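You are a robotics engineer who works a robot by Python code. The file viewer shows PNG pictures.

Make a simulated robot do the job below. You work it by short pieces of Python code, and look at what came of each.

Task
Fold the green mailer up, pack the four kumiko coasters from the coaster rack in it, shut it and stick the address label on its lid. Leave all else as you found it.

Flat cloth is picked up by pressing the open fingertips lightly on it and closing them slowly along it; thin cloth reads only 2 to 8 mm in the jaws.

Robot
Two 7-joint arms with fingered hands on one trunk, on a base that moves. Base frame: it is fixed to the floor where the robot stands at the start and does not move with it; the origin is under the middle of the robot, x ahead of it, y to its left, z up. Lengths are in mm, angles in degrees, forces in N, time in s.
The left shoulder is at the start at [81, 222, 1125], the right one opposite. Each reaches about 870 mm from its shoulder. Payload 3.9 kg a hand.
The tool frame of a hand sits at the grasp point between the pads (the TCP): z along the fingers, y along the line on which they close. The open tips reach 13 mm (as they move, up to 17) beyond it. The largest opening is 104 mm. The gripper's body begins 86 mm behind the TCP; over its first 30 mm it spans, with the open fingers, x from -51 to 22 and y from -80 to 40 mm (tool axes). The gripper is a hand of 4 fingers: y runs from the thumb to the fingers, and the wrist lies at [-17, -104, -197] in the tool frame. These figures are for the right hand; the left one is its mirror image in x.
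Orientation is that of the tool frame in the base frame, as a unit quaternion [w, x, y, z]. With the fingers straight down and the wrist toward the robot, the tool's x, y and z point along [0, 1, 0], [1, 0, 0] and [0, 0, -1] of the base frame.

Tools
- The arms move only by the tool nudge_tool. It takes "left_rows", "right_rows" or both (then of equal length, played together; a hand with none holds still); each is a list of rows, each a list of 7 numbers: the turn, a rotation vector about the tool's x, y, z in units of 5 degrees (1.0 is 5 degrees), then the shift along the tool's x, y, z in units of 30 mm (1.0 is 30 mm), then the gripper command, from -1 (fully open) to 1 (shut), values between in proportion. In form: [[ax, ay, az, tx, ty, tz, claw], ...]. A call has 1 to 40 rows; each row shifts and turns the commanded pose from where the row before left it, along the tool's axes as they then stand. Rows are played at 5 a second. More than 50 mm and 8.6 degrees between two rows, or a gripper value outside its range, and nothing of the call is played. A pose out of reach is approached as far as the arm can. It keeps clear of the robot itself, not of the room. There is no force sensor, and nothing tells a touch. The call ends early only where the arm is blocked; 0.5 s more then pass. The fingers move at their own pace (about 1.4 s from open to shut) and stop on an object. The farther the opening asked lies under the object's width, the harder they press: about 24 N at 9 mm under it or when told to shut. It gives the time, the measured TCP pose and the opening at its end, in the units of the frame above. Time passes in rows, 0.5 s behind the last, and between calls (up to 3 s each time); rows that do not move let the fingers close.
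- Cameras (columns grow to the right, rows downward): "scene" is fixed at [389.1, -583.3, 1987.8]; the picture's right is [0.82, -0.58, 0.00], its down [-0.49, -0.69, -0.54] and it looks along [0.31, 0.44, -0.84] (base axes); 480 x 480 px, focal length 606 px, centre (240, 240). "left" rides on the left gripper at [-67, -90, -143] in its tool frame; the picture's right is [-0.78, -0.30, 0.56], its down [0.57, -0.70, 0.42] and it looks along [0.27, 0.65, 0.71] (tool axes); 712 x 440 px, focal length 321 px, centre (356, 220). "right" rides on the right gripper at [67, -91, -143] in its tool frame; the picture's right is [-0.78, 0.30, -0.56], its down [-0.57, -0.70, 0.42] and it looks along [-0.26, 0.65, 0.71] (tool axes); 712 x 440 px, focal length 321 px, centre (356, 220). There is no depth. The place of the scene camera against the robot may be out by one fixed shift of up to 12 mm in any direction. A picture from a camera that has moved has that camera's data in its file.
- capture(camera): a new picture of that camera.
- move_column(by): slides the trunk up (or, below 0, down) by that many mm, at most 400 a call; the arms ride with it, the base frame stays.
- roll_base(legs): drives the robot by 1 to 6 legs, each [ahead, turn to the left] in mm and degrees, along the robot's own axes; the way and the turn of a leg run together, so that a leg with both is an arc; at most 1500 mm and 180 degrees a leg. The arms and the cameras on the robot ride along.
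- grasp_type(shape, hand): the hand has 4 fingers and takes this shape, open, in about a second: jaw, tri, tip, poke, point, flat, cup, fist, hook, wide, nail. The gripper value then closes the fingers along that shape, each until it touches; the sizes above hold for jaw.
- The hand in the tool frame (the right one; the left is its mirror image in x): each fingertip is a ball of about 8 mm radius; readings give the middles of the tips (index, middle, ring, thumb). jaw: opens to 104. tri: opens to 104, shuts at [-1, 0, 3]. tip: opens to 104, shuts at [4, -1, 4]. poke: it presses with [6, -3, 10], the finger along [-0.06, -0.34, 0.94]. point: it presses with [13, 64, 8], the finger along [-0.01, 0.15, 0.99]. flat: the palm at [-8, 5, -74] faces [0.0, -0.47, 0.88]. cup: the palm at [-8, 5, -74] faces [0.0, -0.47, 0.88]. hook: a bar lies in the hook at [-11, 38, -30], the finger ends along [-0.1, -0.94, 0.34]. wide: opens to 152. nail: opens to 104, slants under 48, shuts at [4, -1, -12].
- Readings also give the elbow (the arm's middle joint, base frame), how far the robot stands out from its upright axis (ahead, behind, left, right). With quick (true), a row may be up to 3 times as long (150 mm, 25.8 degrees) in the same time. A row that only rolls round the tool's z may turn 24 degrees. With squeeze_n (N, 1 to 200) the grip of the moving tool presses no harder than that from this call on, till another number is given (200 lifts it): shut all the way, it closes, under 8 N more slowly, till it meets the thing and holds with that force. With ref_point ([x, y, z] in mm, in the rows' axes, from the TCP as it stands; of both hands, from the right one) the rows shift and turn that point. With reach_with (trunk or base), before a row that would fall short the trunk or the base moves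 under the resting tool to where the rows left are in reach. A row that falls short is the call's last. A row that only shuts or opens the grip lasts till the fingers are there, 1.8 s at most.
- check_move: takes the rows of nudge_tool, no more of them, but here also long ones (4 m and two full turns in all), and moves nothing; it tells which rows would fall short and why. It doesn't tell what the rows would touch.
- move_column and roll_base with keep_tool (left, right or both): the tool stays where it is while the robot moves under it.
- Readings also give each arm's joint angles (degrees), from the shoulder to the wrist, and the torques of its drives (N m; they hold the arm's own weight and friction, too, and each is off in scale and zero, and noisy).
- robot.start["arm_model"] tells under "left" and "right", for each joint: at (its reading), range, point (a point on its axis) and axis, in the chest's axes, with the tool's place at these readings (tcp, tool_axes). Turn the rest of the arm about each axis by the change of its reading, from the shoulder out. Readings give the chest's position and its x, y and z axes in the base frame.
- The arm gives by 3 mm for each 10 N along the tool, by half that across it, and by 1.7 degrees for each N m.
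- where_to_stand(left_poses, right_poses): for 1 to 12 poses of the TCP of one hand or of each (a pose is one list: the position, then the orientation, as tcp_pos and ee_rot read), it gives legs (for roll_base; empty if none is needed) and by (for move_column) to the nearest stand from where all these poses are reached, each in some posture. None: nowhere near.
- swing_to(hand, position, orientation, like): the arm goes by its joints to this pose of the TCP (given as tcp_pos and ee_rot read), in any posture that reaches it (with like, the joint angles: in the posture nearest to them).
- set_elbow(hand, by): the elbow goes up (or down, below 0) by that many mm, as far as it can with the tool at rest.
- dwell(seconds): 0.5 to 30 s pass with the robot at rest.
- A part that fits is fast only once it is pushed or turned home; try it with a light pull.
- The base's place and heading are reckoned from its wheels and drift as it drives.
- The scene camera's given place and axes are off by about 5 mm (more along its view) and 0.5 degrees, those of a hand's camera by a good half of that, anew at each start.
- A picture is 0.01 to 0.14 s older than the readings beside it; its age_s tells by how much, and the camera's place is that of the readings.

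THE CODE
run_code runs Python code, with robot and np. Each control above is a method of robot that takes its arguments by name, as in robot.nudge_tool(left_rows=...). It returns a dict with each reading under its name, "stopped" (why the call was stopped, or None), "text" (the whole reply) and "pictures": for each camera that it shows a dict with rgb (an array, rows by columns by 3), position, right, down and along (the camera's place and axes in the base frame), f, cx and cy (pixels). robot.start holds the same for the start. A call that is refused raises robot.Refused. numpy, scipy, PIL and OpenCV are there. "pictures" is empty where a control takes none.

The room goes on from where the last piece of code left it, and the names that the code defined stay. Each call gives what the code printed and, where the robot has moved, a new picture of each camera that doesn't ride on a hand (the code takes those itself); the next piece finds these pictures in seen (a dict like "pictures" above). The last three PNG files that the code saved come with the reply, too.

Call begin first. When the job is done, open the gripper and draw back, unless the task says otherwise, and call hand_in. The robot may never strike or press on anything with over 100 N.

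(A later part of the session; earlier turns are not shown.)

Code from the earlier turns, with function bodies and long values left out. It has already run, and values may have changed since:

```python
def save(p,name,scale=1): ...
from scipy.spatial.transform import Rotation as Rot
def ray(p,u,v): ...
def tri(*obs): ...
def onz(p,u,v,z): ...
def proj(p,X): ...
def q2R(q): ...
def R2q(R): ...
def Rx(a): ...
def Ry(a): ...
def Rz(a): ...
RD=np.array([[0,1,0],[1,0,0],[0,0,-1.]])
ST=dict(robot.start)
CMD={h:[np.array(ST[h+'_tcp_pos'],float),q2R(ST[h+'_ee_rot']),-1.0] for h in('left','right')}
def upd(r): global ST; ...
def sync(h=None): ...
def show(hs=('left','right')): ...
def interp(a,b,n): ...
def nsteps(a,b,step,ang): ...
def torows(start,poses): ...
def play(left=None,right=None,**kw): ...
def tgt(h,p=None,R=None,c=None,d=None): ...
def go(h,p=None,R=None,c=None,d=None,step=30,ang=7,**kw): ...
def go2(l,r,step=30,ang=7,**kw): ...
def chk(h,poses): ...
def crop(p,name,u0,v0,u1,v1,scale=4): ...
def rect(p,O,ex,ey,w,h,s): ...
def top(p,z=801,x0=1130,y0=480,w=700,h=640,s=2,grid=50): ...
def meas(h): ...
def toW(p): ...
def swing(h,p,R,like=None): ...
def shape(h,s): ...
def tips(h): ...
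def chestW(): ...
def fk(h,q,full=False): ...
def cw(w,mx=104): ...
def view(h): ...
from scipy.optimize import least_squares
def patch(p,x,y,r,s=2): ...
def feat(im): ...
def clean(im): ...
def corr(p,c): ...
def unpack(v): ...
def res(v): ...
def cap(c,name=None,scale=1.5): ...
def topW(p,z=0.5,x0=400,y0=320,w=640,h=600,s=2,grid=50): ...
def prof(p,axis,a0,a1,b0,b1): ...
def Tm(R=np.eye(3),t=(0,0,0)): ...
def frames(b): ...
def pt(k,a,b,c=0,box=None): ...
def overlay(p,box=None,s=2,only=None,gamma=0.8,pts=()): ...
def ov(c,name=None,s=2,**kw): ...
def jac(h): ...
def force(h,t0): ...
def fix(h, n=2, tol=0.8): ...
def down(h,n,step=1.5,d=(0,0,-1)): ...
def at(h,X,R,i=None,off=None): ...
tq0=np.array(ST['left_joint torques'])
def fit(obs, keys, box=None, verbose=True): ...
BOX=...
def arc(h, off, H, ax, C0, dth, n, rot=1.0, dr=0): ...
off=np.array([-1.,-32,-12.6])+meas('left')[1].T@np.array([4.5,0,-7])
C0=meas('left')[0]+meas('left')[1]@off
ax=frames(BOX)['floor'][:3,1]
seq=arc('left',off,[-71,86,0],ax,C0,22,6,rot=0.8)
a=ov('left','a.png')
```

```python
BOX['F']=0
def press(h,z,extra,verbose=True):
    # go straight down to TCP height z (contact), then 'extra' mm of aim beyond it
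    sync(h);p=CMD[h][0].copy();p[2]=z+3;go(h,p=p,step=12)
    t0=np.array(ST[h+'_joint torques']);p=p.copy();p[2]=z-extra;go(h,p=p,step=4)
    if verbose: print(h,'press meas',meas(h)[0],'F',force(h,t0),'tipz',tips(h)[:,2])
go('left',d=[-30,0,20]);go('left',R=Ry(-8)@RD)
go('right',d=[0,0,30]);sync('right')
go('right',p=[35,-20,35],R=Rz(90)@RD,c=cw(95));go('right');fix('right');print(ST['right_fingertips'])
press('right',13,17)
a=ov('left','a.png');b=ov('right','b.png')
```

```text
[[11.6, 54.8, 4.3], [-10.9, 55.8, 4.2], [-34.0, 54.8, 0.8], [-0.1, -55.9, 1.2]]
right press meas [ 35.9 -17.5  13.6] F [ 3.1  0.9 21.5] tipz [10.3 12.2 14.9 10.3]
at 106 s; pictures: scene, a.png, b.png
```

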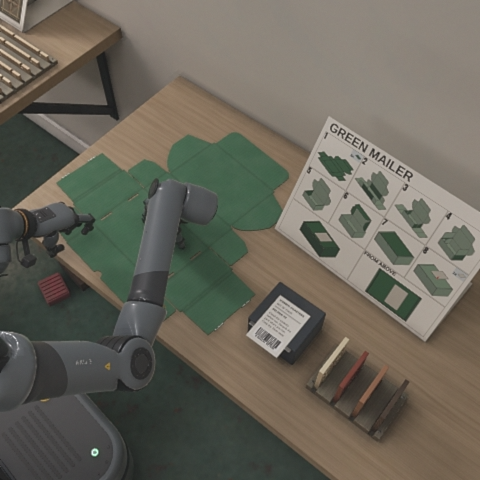

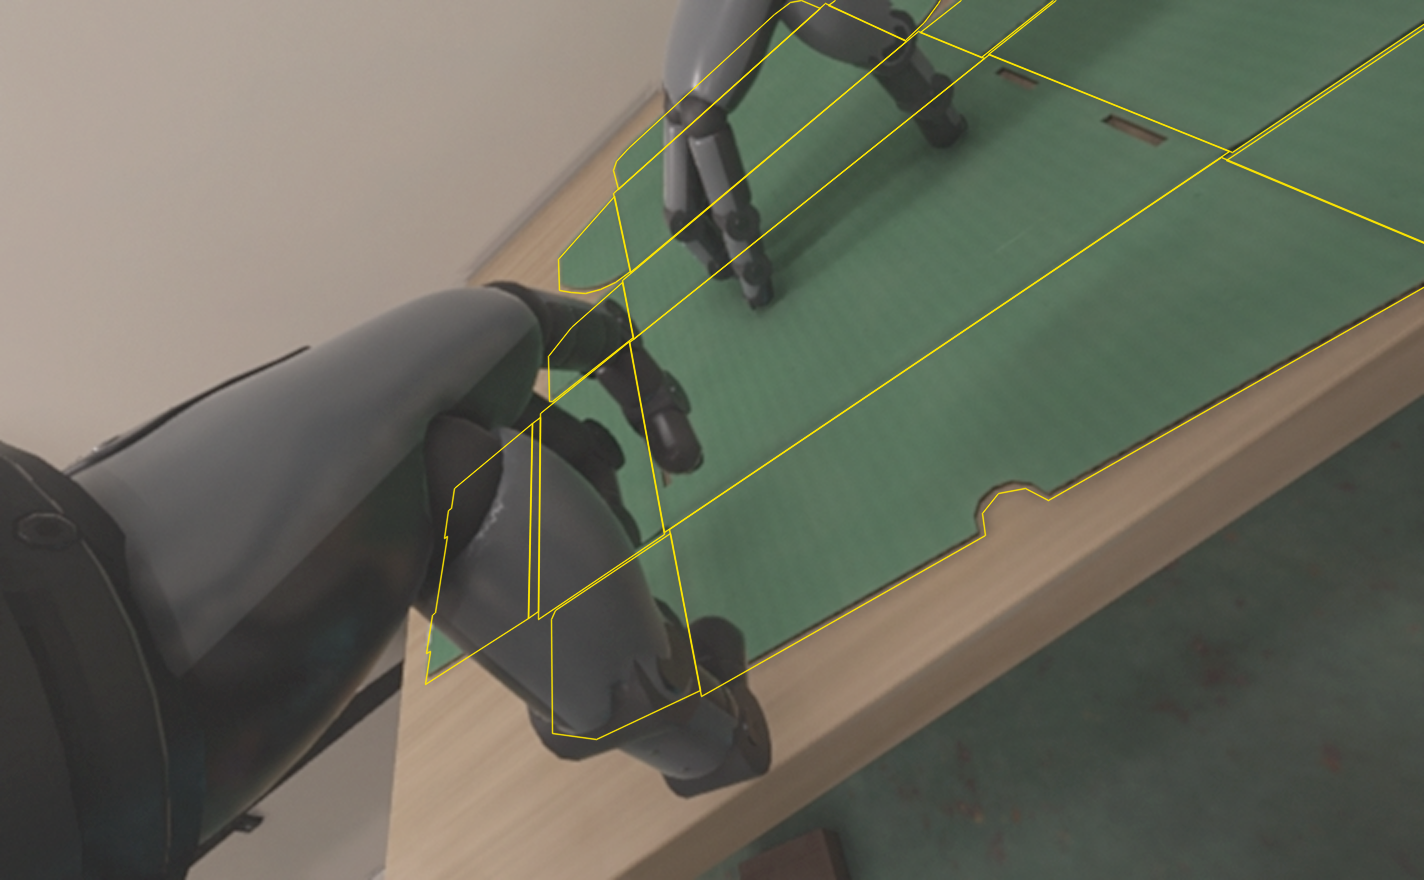

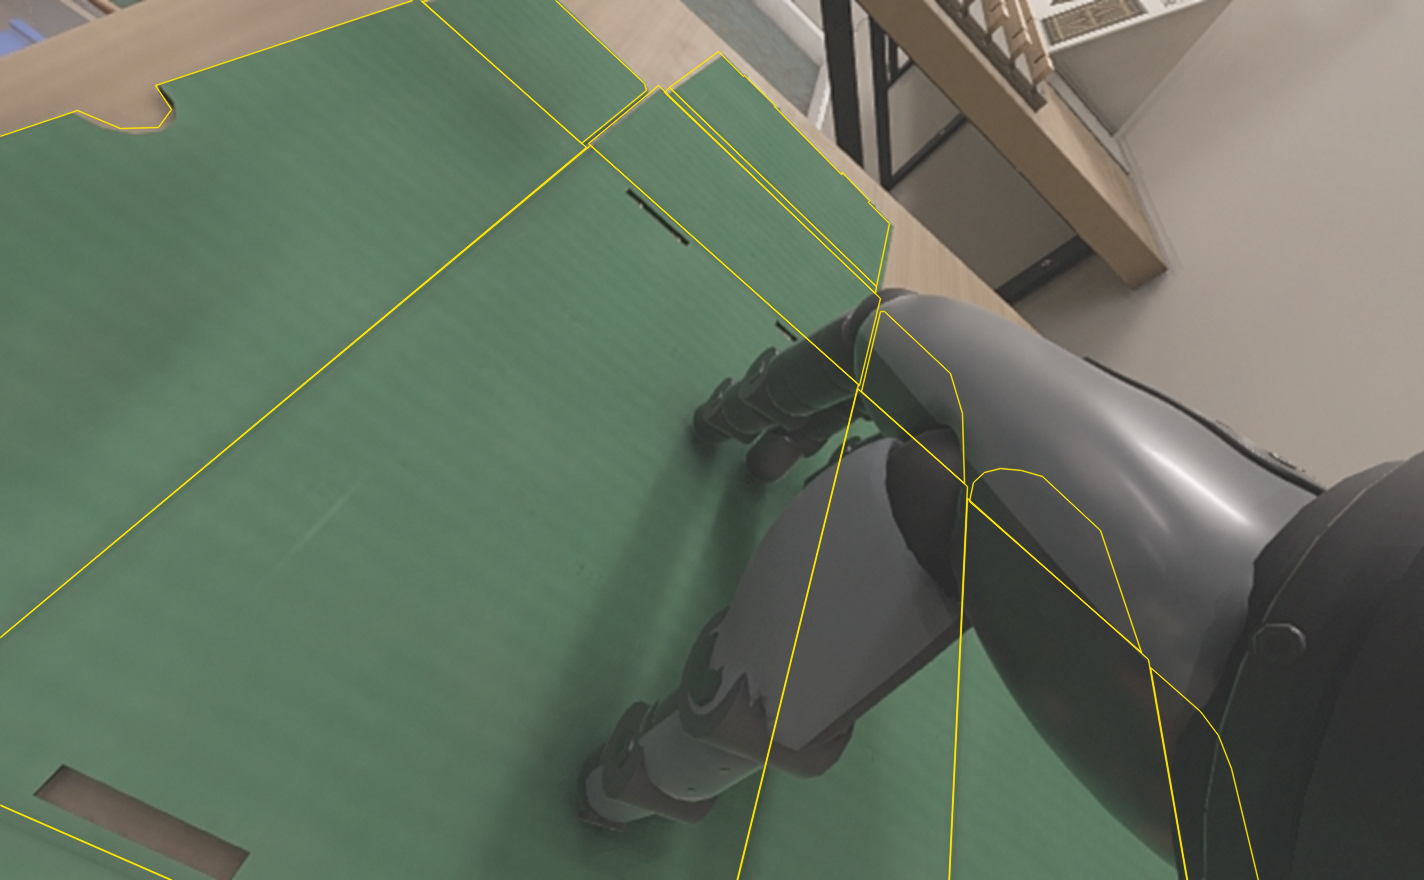

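```python
Rl=Ry(-8)@RD;TH=np.array([-0.5,-32.,-12.7])
sync('left');go('left',p=at('left',[-158,45,22],Rl,off=TH),R=Rl);fix('left')
sync('left');P=at('left',[-158,45,9.3],Rl,off=TH);go('left',p=P+[0,0,3],step=6);tq0=np.array(ST['left_joint torques']);go('left',p=P-[0,0,3],step=3)
print(tips('left')[3],force('left',tq0))
for i in range(5):
    go('left',d=[2,0,0]);print('cmd thumb',CMD['left'][0]+Rl@TH,'F',force('left',tq0),'thumb',tips('left')[3])
go('left',d=[0.5,0,10],step=4);print('cmd thumb',CMD['left'][0]+Rl@TH,'F',force('left',tq0),'thumb',tips('left')[3])
a=ov('left','a.png');b=ov('right','b.png')
```

```text
[-157.3   45.9    8.3] [ 1.8 -0.   1.3]
cmd thumb [-156.    45.     6.3] F [-2.2 -0.4  3.2] thumb [-155.    45.5    9.8]
cmd thumb [-154.    45.     6.3] F [-1.7 -0.6  3.8] thumb [-154.7   45.1    8.3]
cmd thumb [-152.    45.     6.3] F [-1.5 -1.   3.1] thumb [-152.5   43.1    9.6]
cmd thumb [-150.    45.     6.3] F [-3.7 -0.2  4.4] thumb [-153.1   45.2    8.3]
cmd thumb [-148.    45.     6.3] F [-9.6 -0.5  5.9] thumb [-153.    45.     9.2]
cmd thumb [-147.5   45.    16.3] F [-5.9 -1.6 -1.6] thumb [-149.1   45.8   13.8]
at 115 s; pictures: scene, a.png, b.png
```

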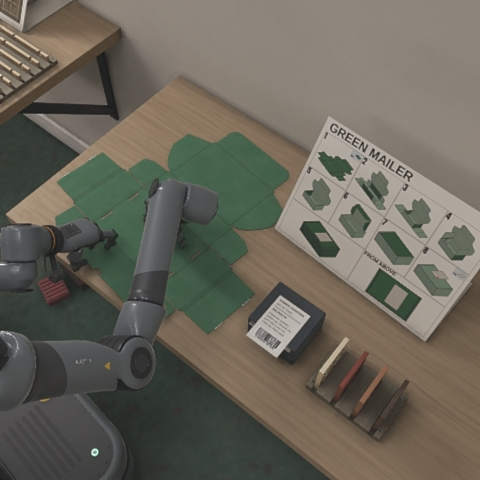

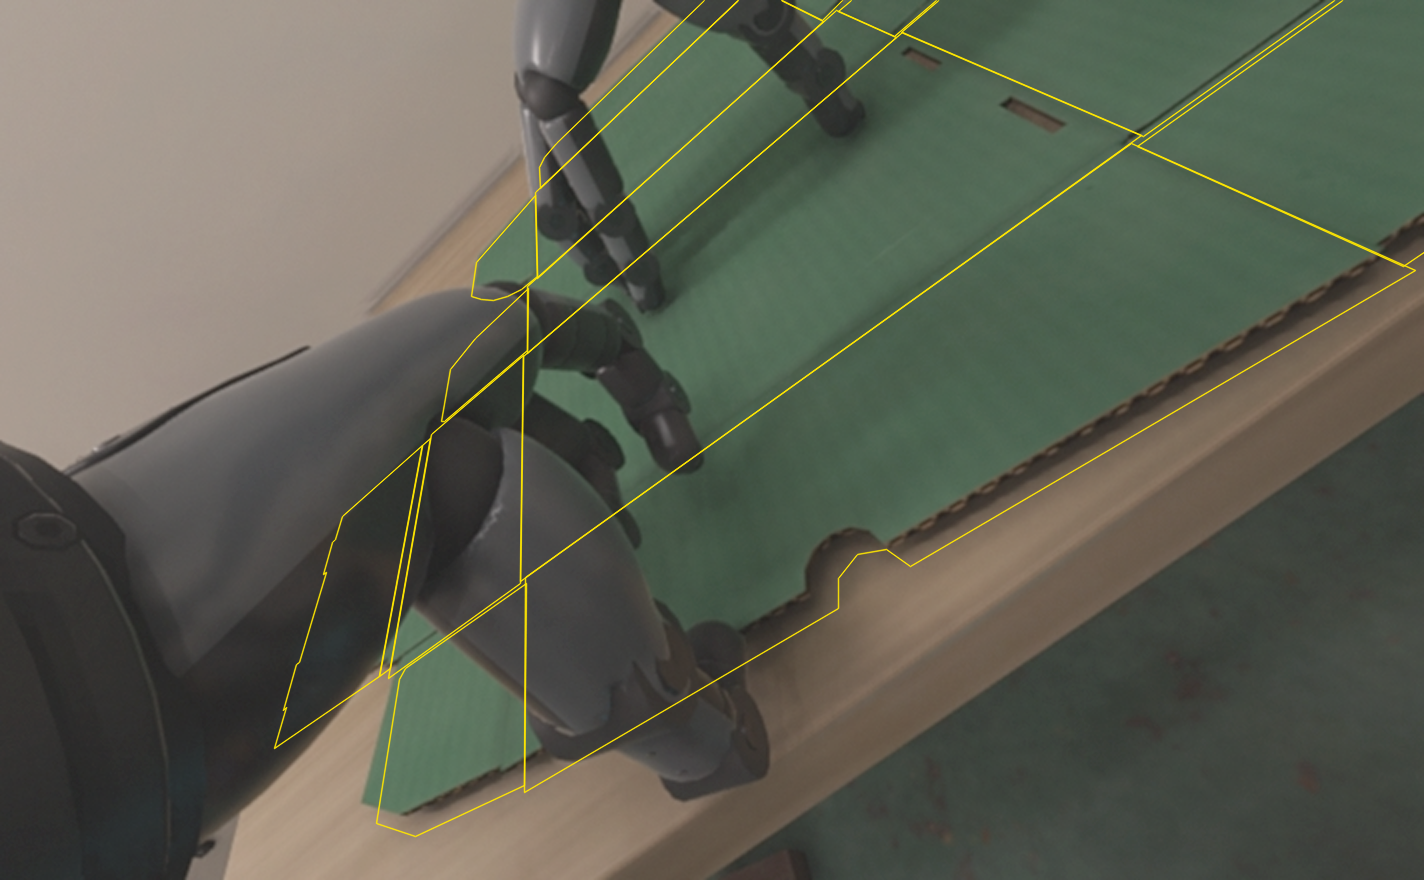

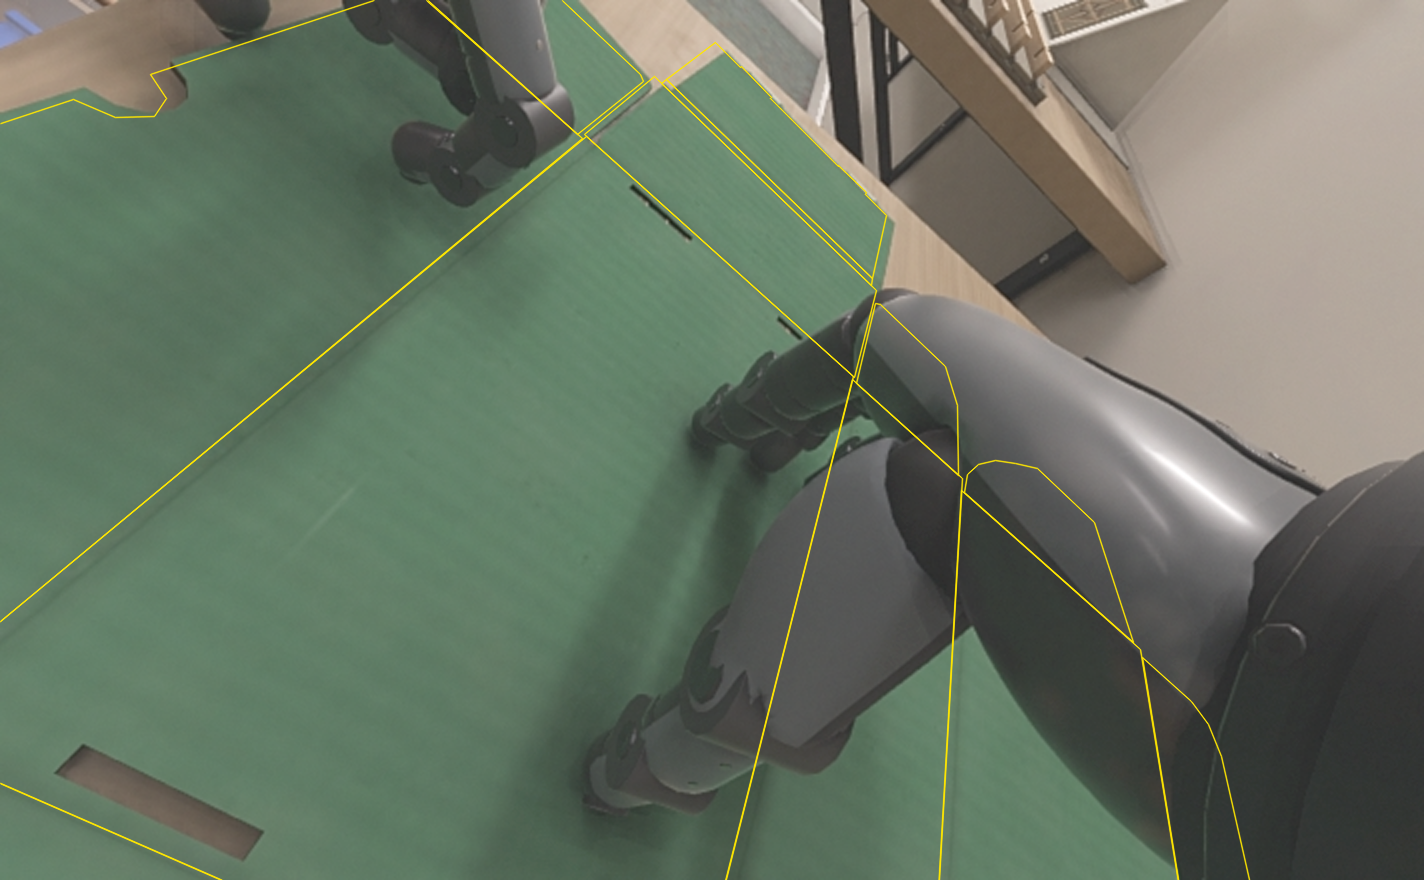

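```python
BOX['x']=6
off=TH+Rl.T@np.array([4.5,0,-7])
seq=arc('left',off,[-69.5,45,0],ax,None,20,7,rot=0.2,dr=-2)
play(left=seq);print('cmd thumb',CMD['left'][0]+CMD['left'][1]@TH,'F',force('left',tq0),'thumb',tips('left')[3])
BOX['F']=26;a=ov('left','a.png');b=ov('right','b.png')
```

```text
cmd thumb [-137.6   44.6   40.3] F [-13.7   2.    0.8] thumb [-142.4   45.    37.7]
at 116 s; pictures: scene, a.png, b.png
```

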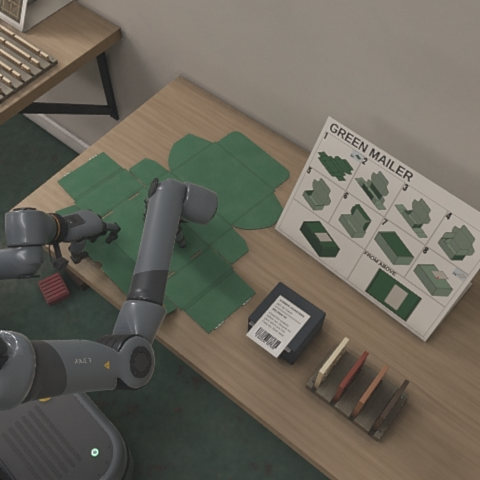

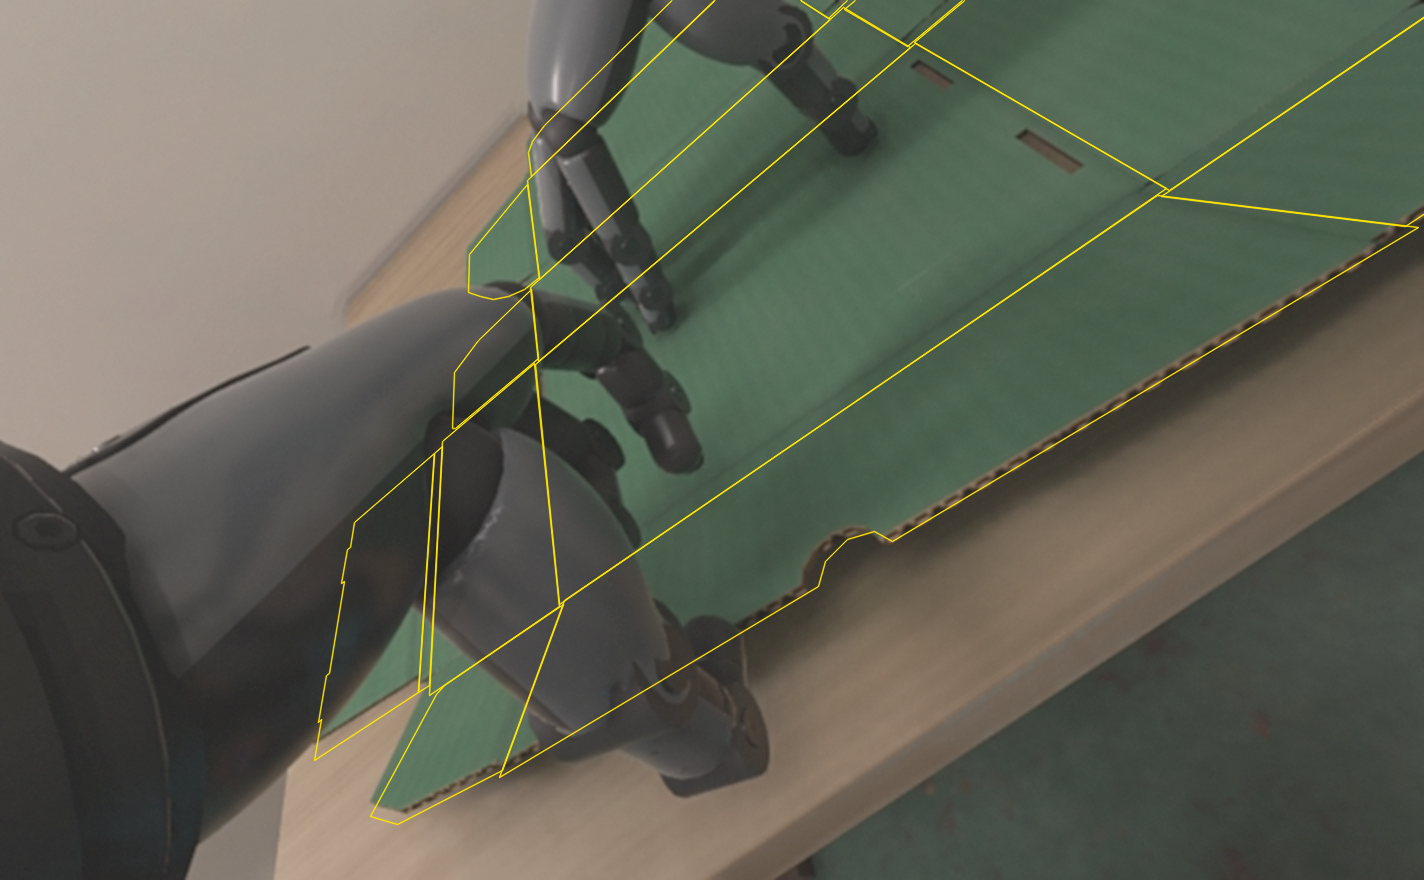

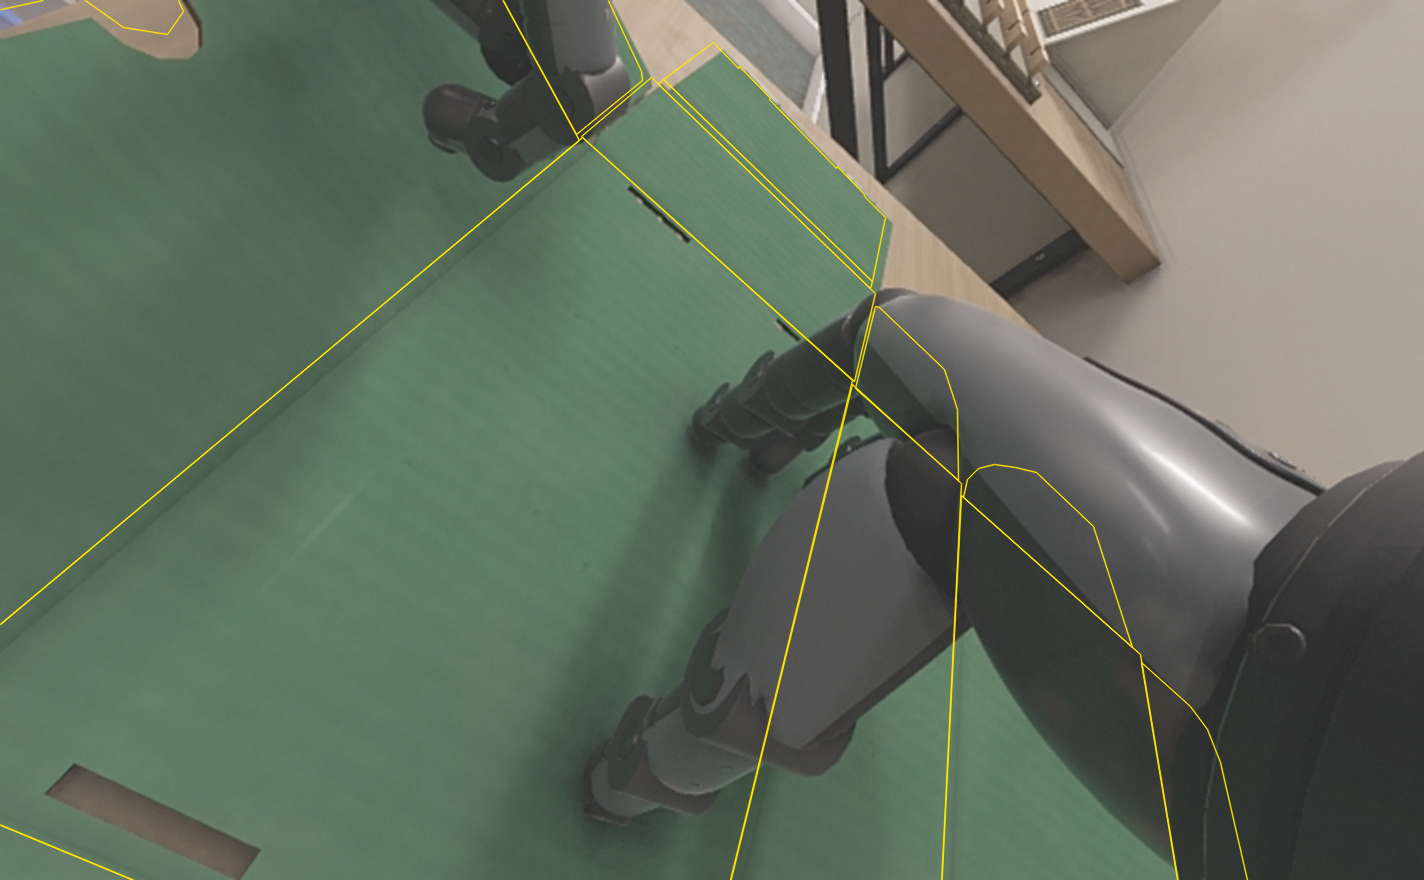

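```python
BOX['x']=7;BOX['yaw']=-2.2
seq=arc('left',off,[-68.5,45,0],ax,None,53,14,rot=0.35,dr=-1)
play(left=seq);print('cmd thumb',CMD['left'][0]+CMD['left'][1]@TH,'F',force('left',tq0),'thumb',tips('left')[3]);show()
BOX['F']=79;a=ov('left','a.png');b=ov('right','b.png')
```

```text
cmd thumb [-82.6  43.3  79. ] F [-19.1   4.4  15.7] thumb [-82.9  42.8  85.7]
left p [-55.8  43.8  65.7] err [-0.9 -0.3  7.1] rerr [-0.4  0.4 -0.5] w 45.1 q [ 14.5  11.4 -38.8 112.    3.  -99.6  44.8]
right p [ 38.6 -14.5  13.5] err [ 4.6  5.1 17.5] rerr [ 2.  -1.6 -0.4] w 91.7 q [ 33.9  17.2 -31.7  80.5  63.  -75.2 -55.2]
t 119.8 stopped None
at 120 s; pictures: scene, a.png, b.png
```

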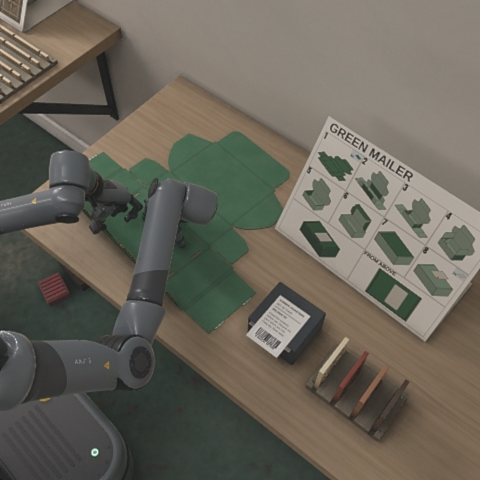

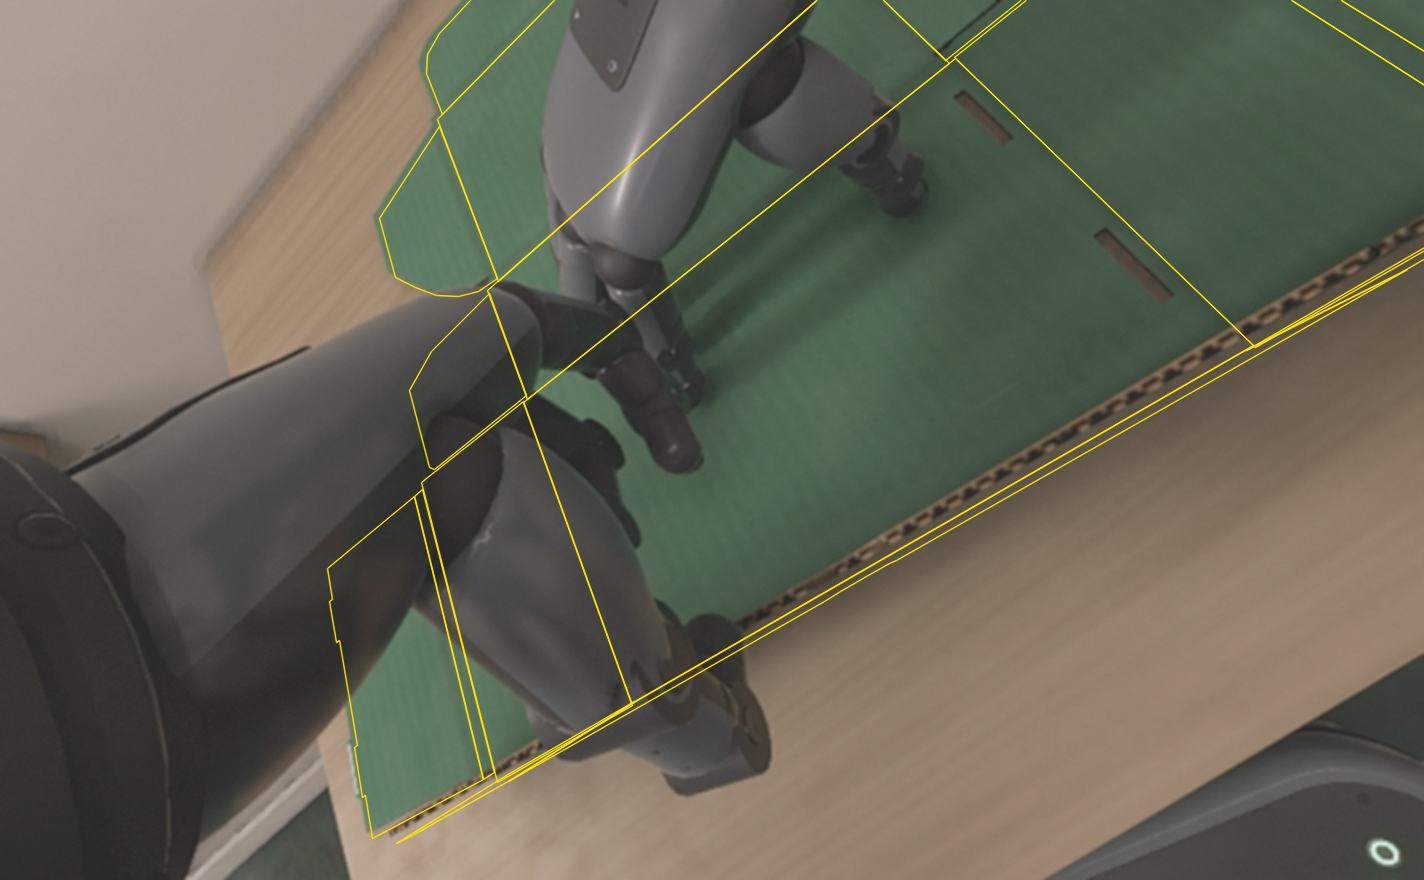

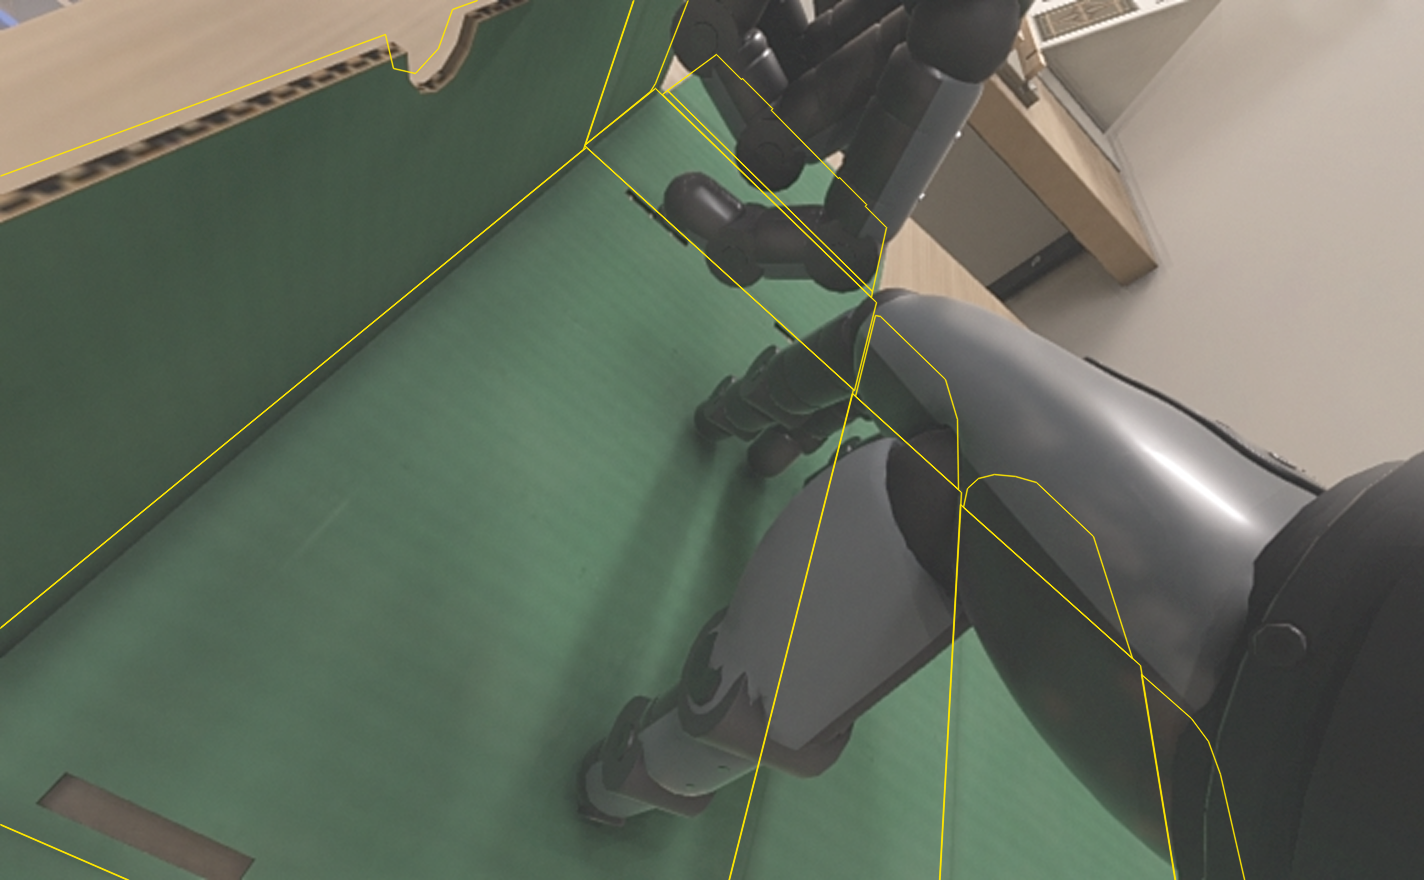

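```python
go('left',d=[-4,0,20],step=6);go('left',d=[-30,0,50],R=Ry(0)@RD)
upd(robot.dwell(seconds=1))
BOX['x']=8.5;BOX['F']=60;a=ov('left','a.png');b=ov('right','b.png')
```

```text
at 124 s; pictures: scene, a.png, b.png
```

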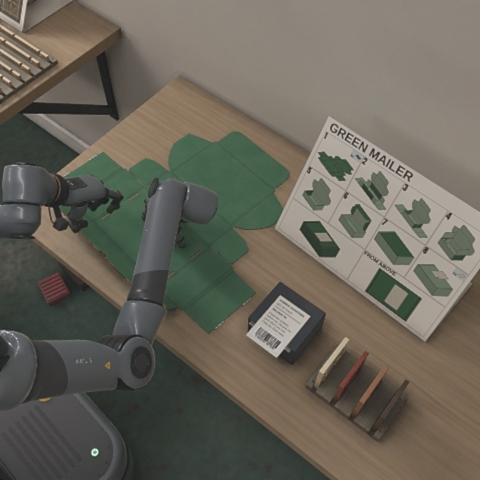

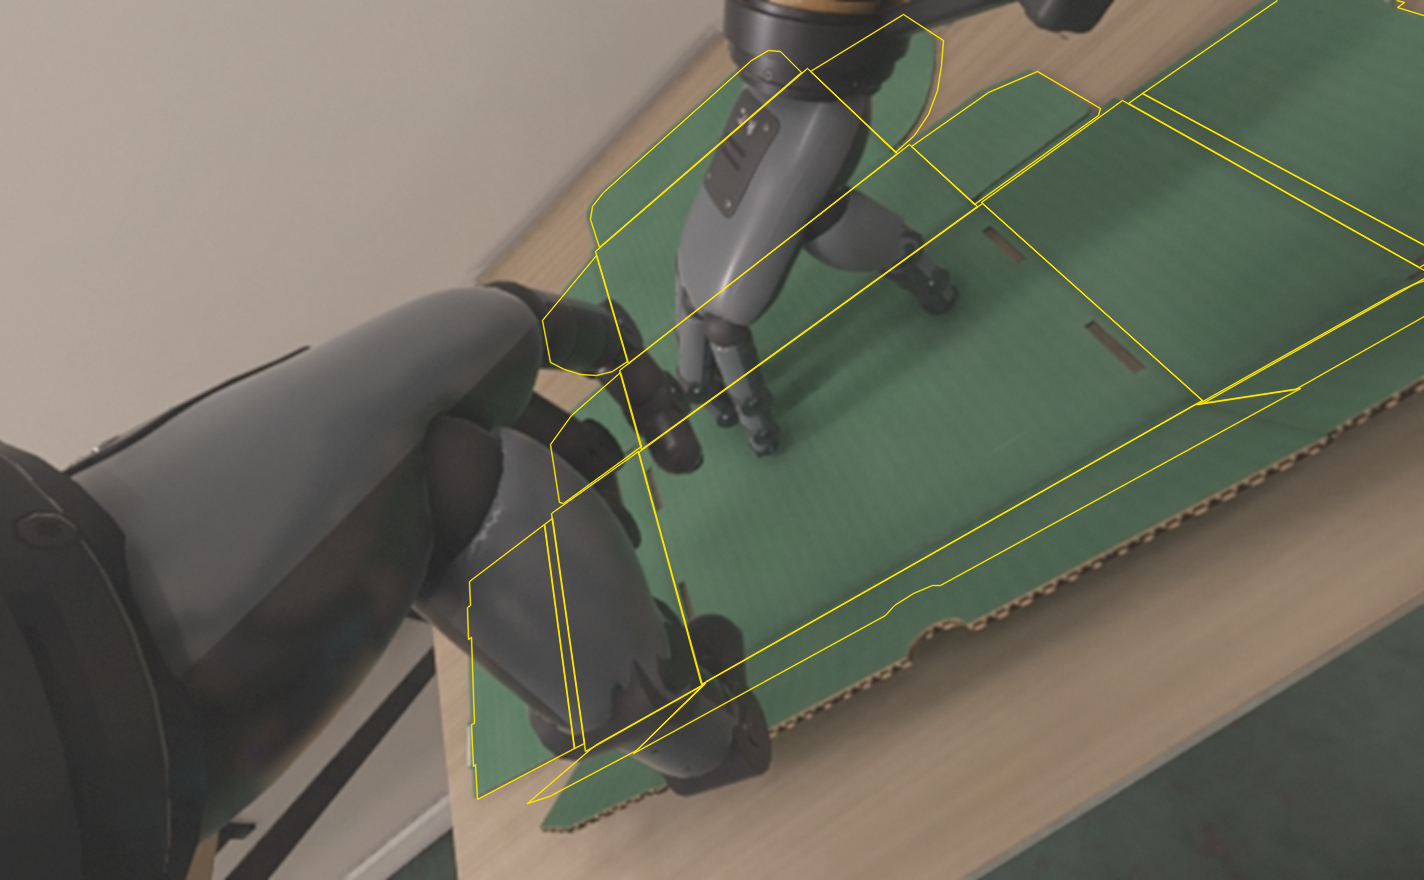

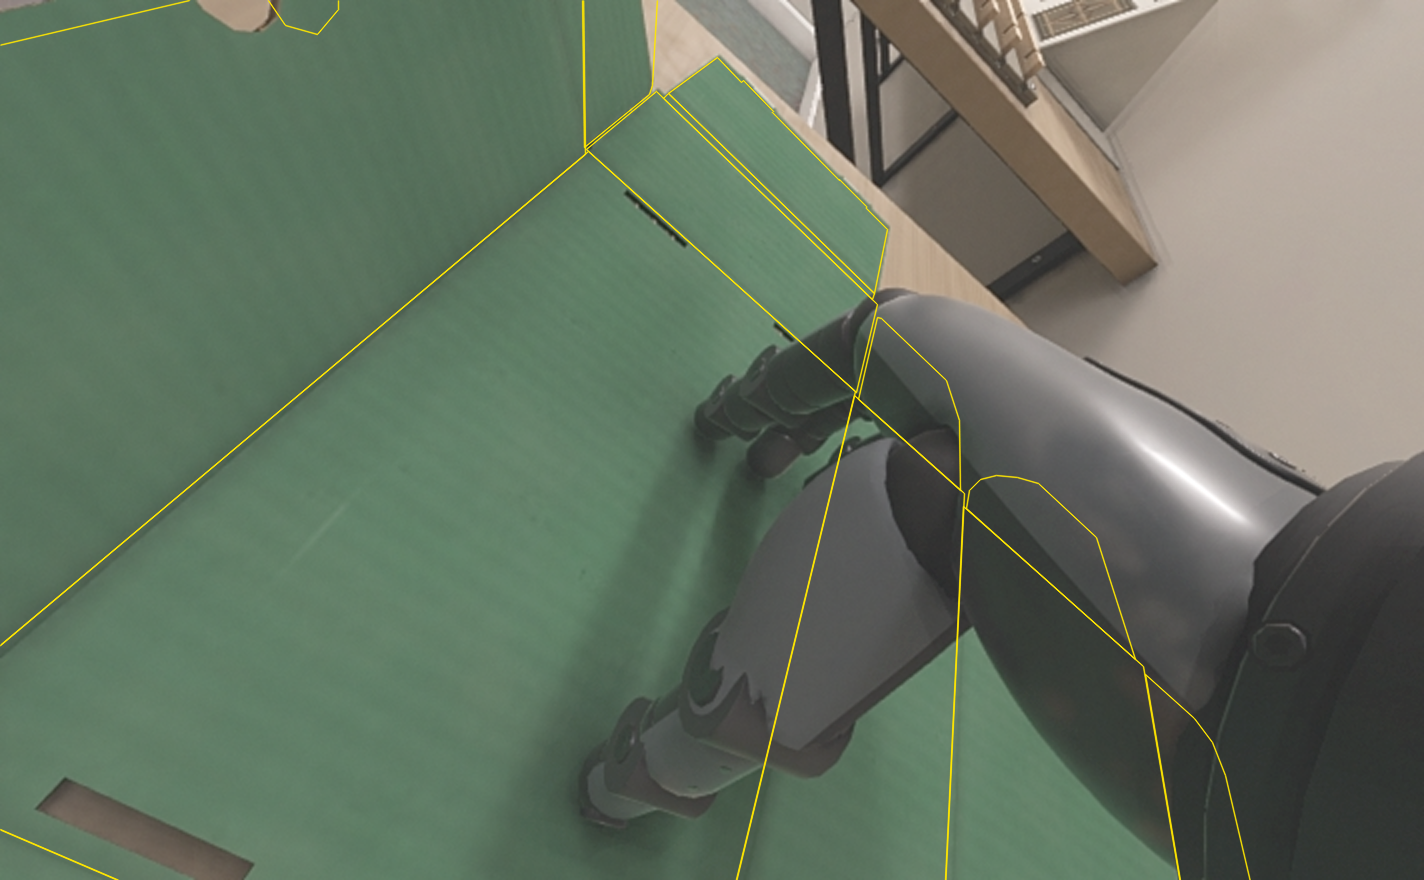

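```python
BOX=fit([(a,908/2,660/2,'F',76.5,-10),(a,973/2,628/2,'F',76.5,10),(a,543/2,828/2,'EFl',72,58.5),(a,1115/2,347/2,'floor',-40.5,-114),(a,1004/2,245/2,'floor',40.5,-114),(b,145/2,842/2,'floor',-40.5,-114),(b,656/2,218/2,'floor',-40.5,114)],['x','y','yaw','F'])
```

```text
{'x': 9.3, 'y': 2.3, 'yaw': -2.1, 'F': 47.6} res [ 4.  -2.  -0.4 -0.6  0.5 -0.4  2.6  0.6  2.6  0.5  1.9 -2.7 -1.5  2.8]
at 124 s; pictures: none, as the robot has not moved
```

```python
def face(k,ang,a,b,c,**kw):
    return pt(k,a,b,c,box=dict(BOX,**{k:ang},**kw))
def follow(h,pts,Rs,off,step=12,ang=6,c=None,**kw):
    seq=[];cur=CMD[h]
    if isinstance(Rs,np.ndarray): Rs=[Rs]*len(pts)
    for X,R in zip(pts,Rs):
        b=[np.array(X,float)-R@np.array(off,float),R,cur[2] if c is None else c];seq+=interp(cur,b,nsteps(cur,b,step,ang));cur=b
    return play(**{h:seq},**kw)
Rl=Ry(0)@RD
sync('left')
follow('left',[[-137,100,120],[-137,100,38]],Rl,TH,step=20)
follow('left',[face('F',t,62,-96,-10.5) for t in np.arange(42,121,6)],Rl,TH)
print(tips('left')[3],CMD['left'][0]+Rl@TH);show()
BOX['F']=120;a=ov('left','a.png');b=ov('right','b.png')
```

```text
[-42.6 101.5  61.8] [-41.8 100.2  58.4]
left p [-12.  101.2  48.4] err [-2.1  0.4  2.7] rerr [-0.1  0.2 -0.3] w 45.2 q [ 10.   25.4 -39.6 114.5  -0.9 -79.2  48.8]
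right p [ 37.6 -15.2  12.8] err [ 3.6  4.4 16.8] rerr [ 2.  -1.3 -0.8] w 91.3 q [ 33.8  17.2 -31.7  80.8  62.9 -75.3 -54.8]
t 129.4 stopped None
at 129 s; pictures: scene, a.png, b.png
```

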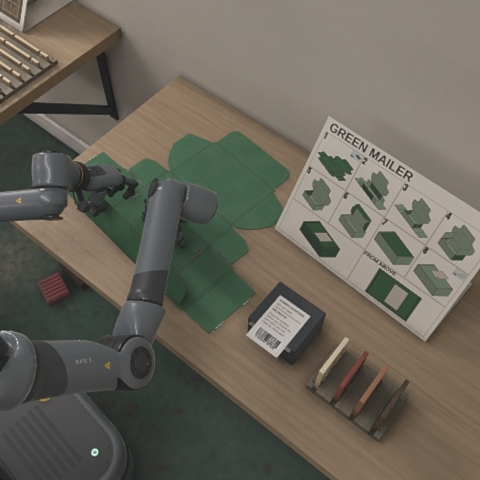

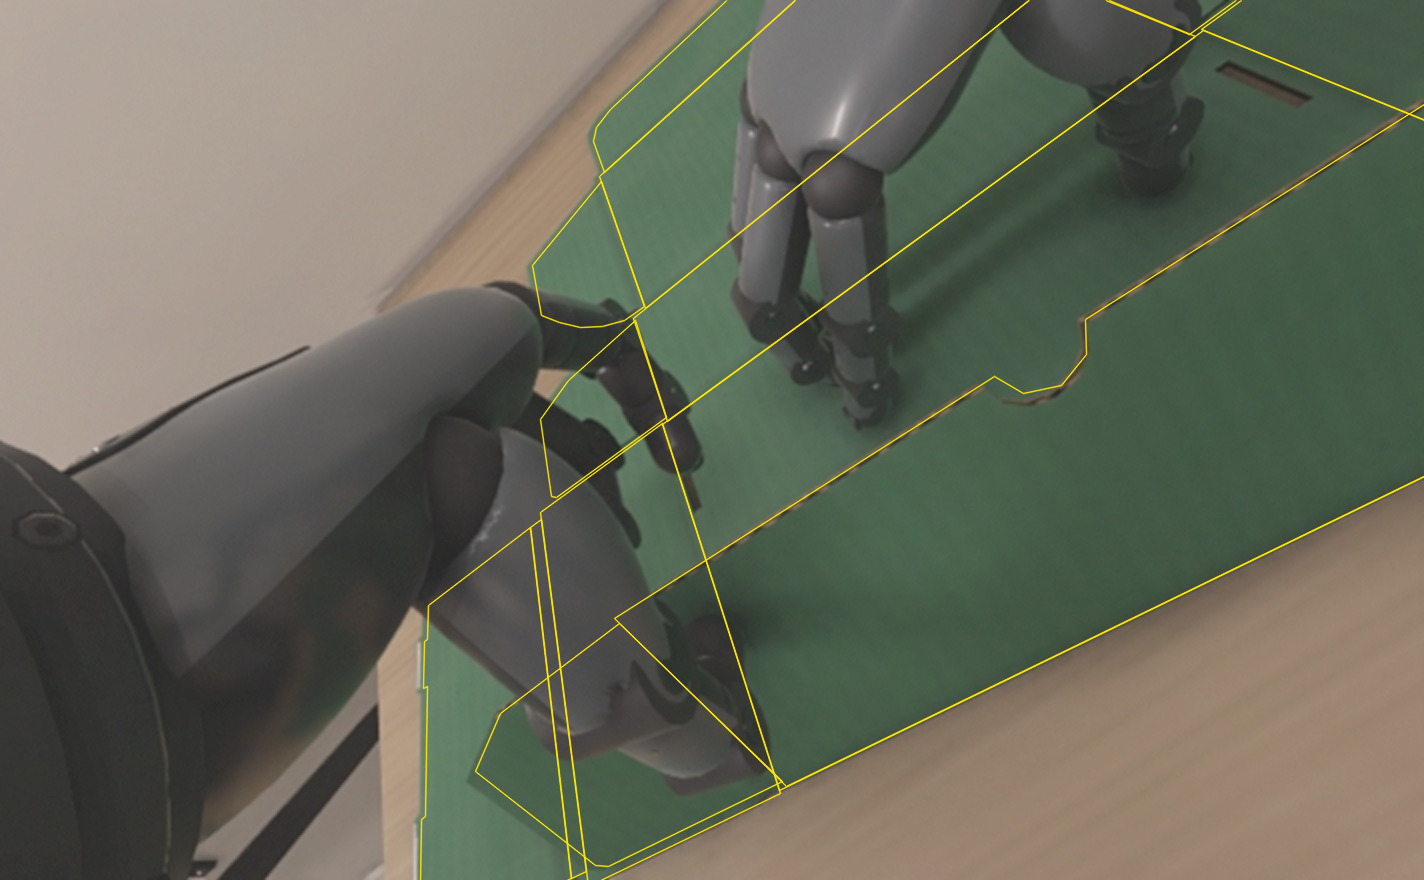

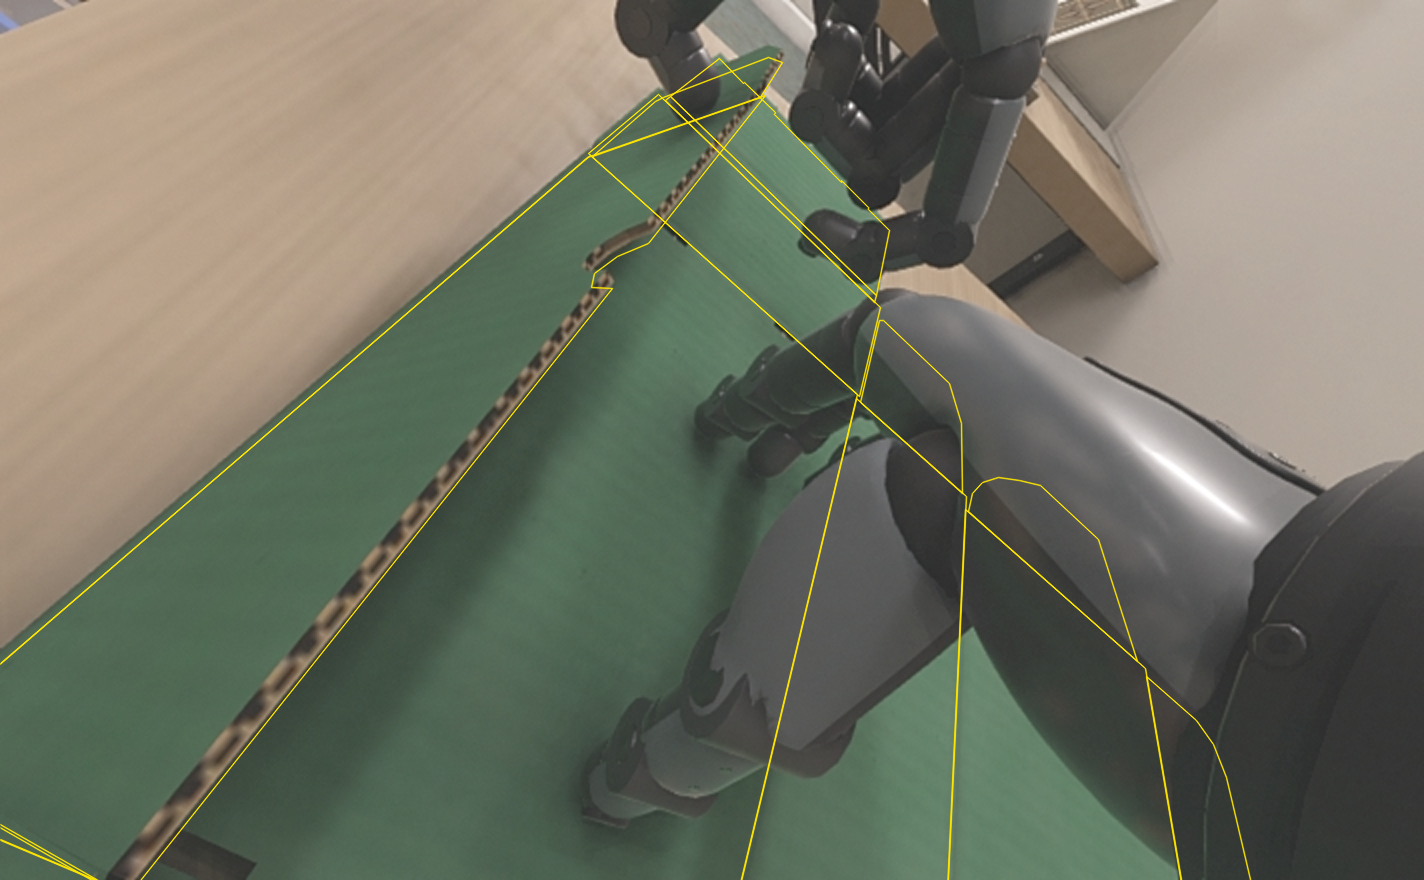

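```python
follow('left',[face('F',t,62,-96,-10.5) for t in np.arange(114,59,-6)],Rl,TH)
follow('left',[[-120,100,125]],Rl,TH,step=20)
BOX['F']=85;a=ov('left','a.png');b=ov('right','b.png')
```

```text
at 133 s; pictures: scene, a.png, b.png
```

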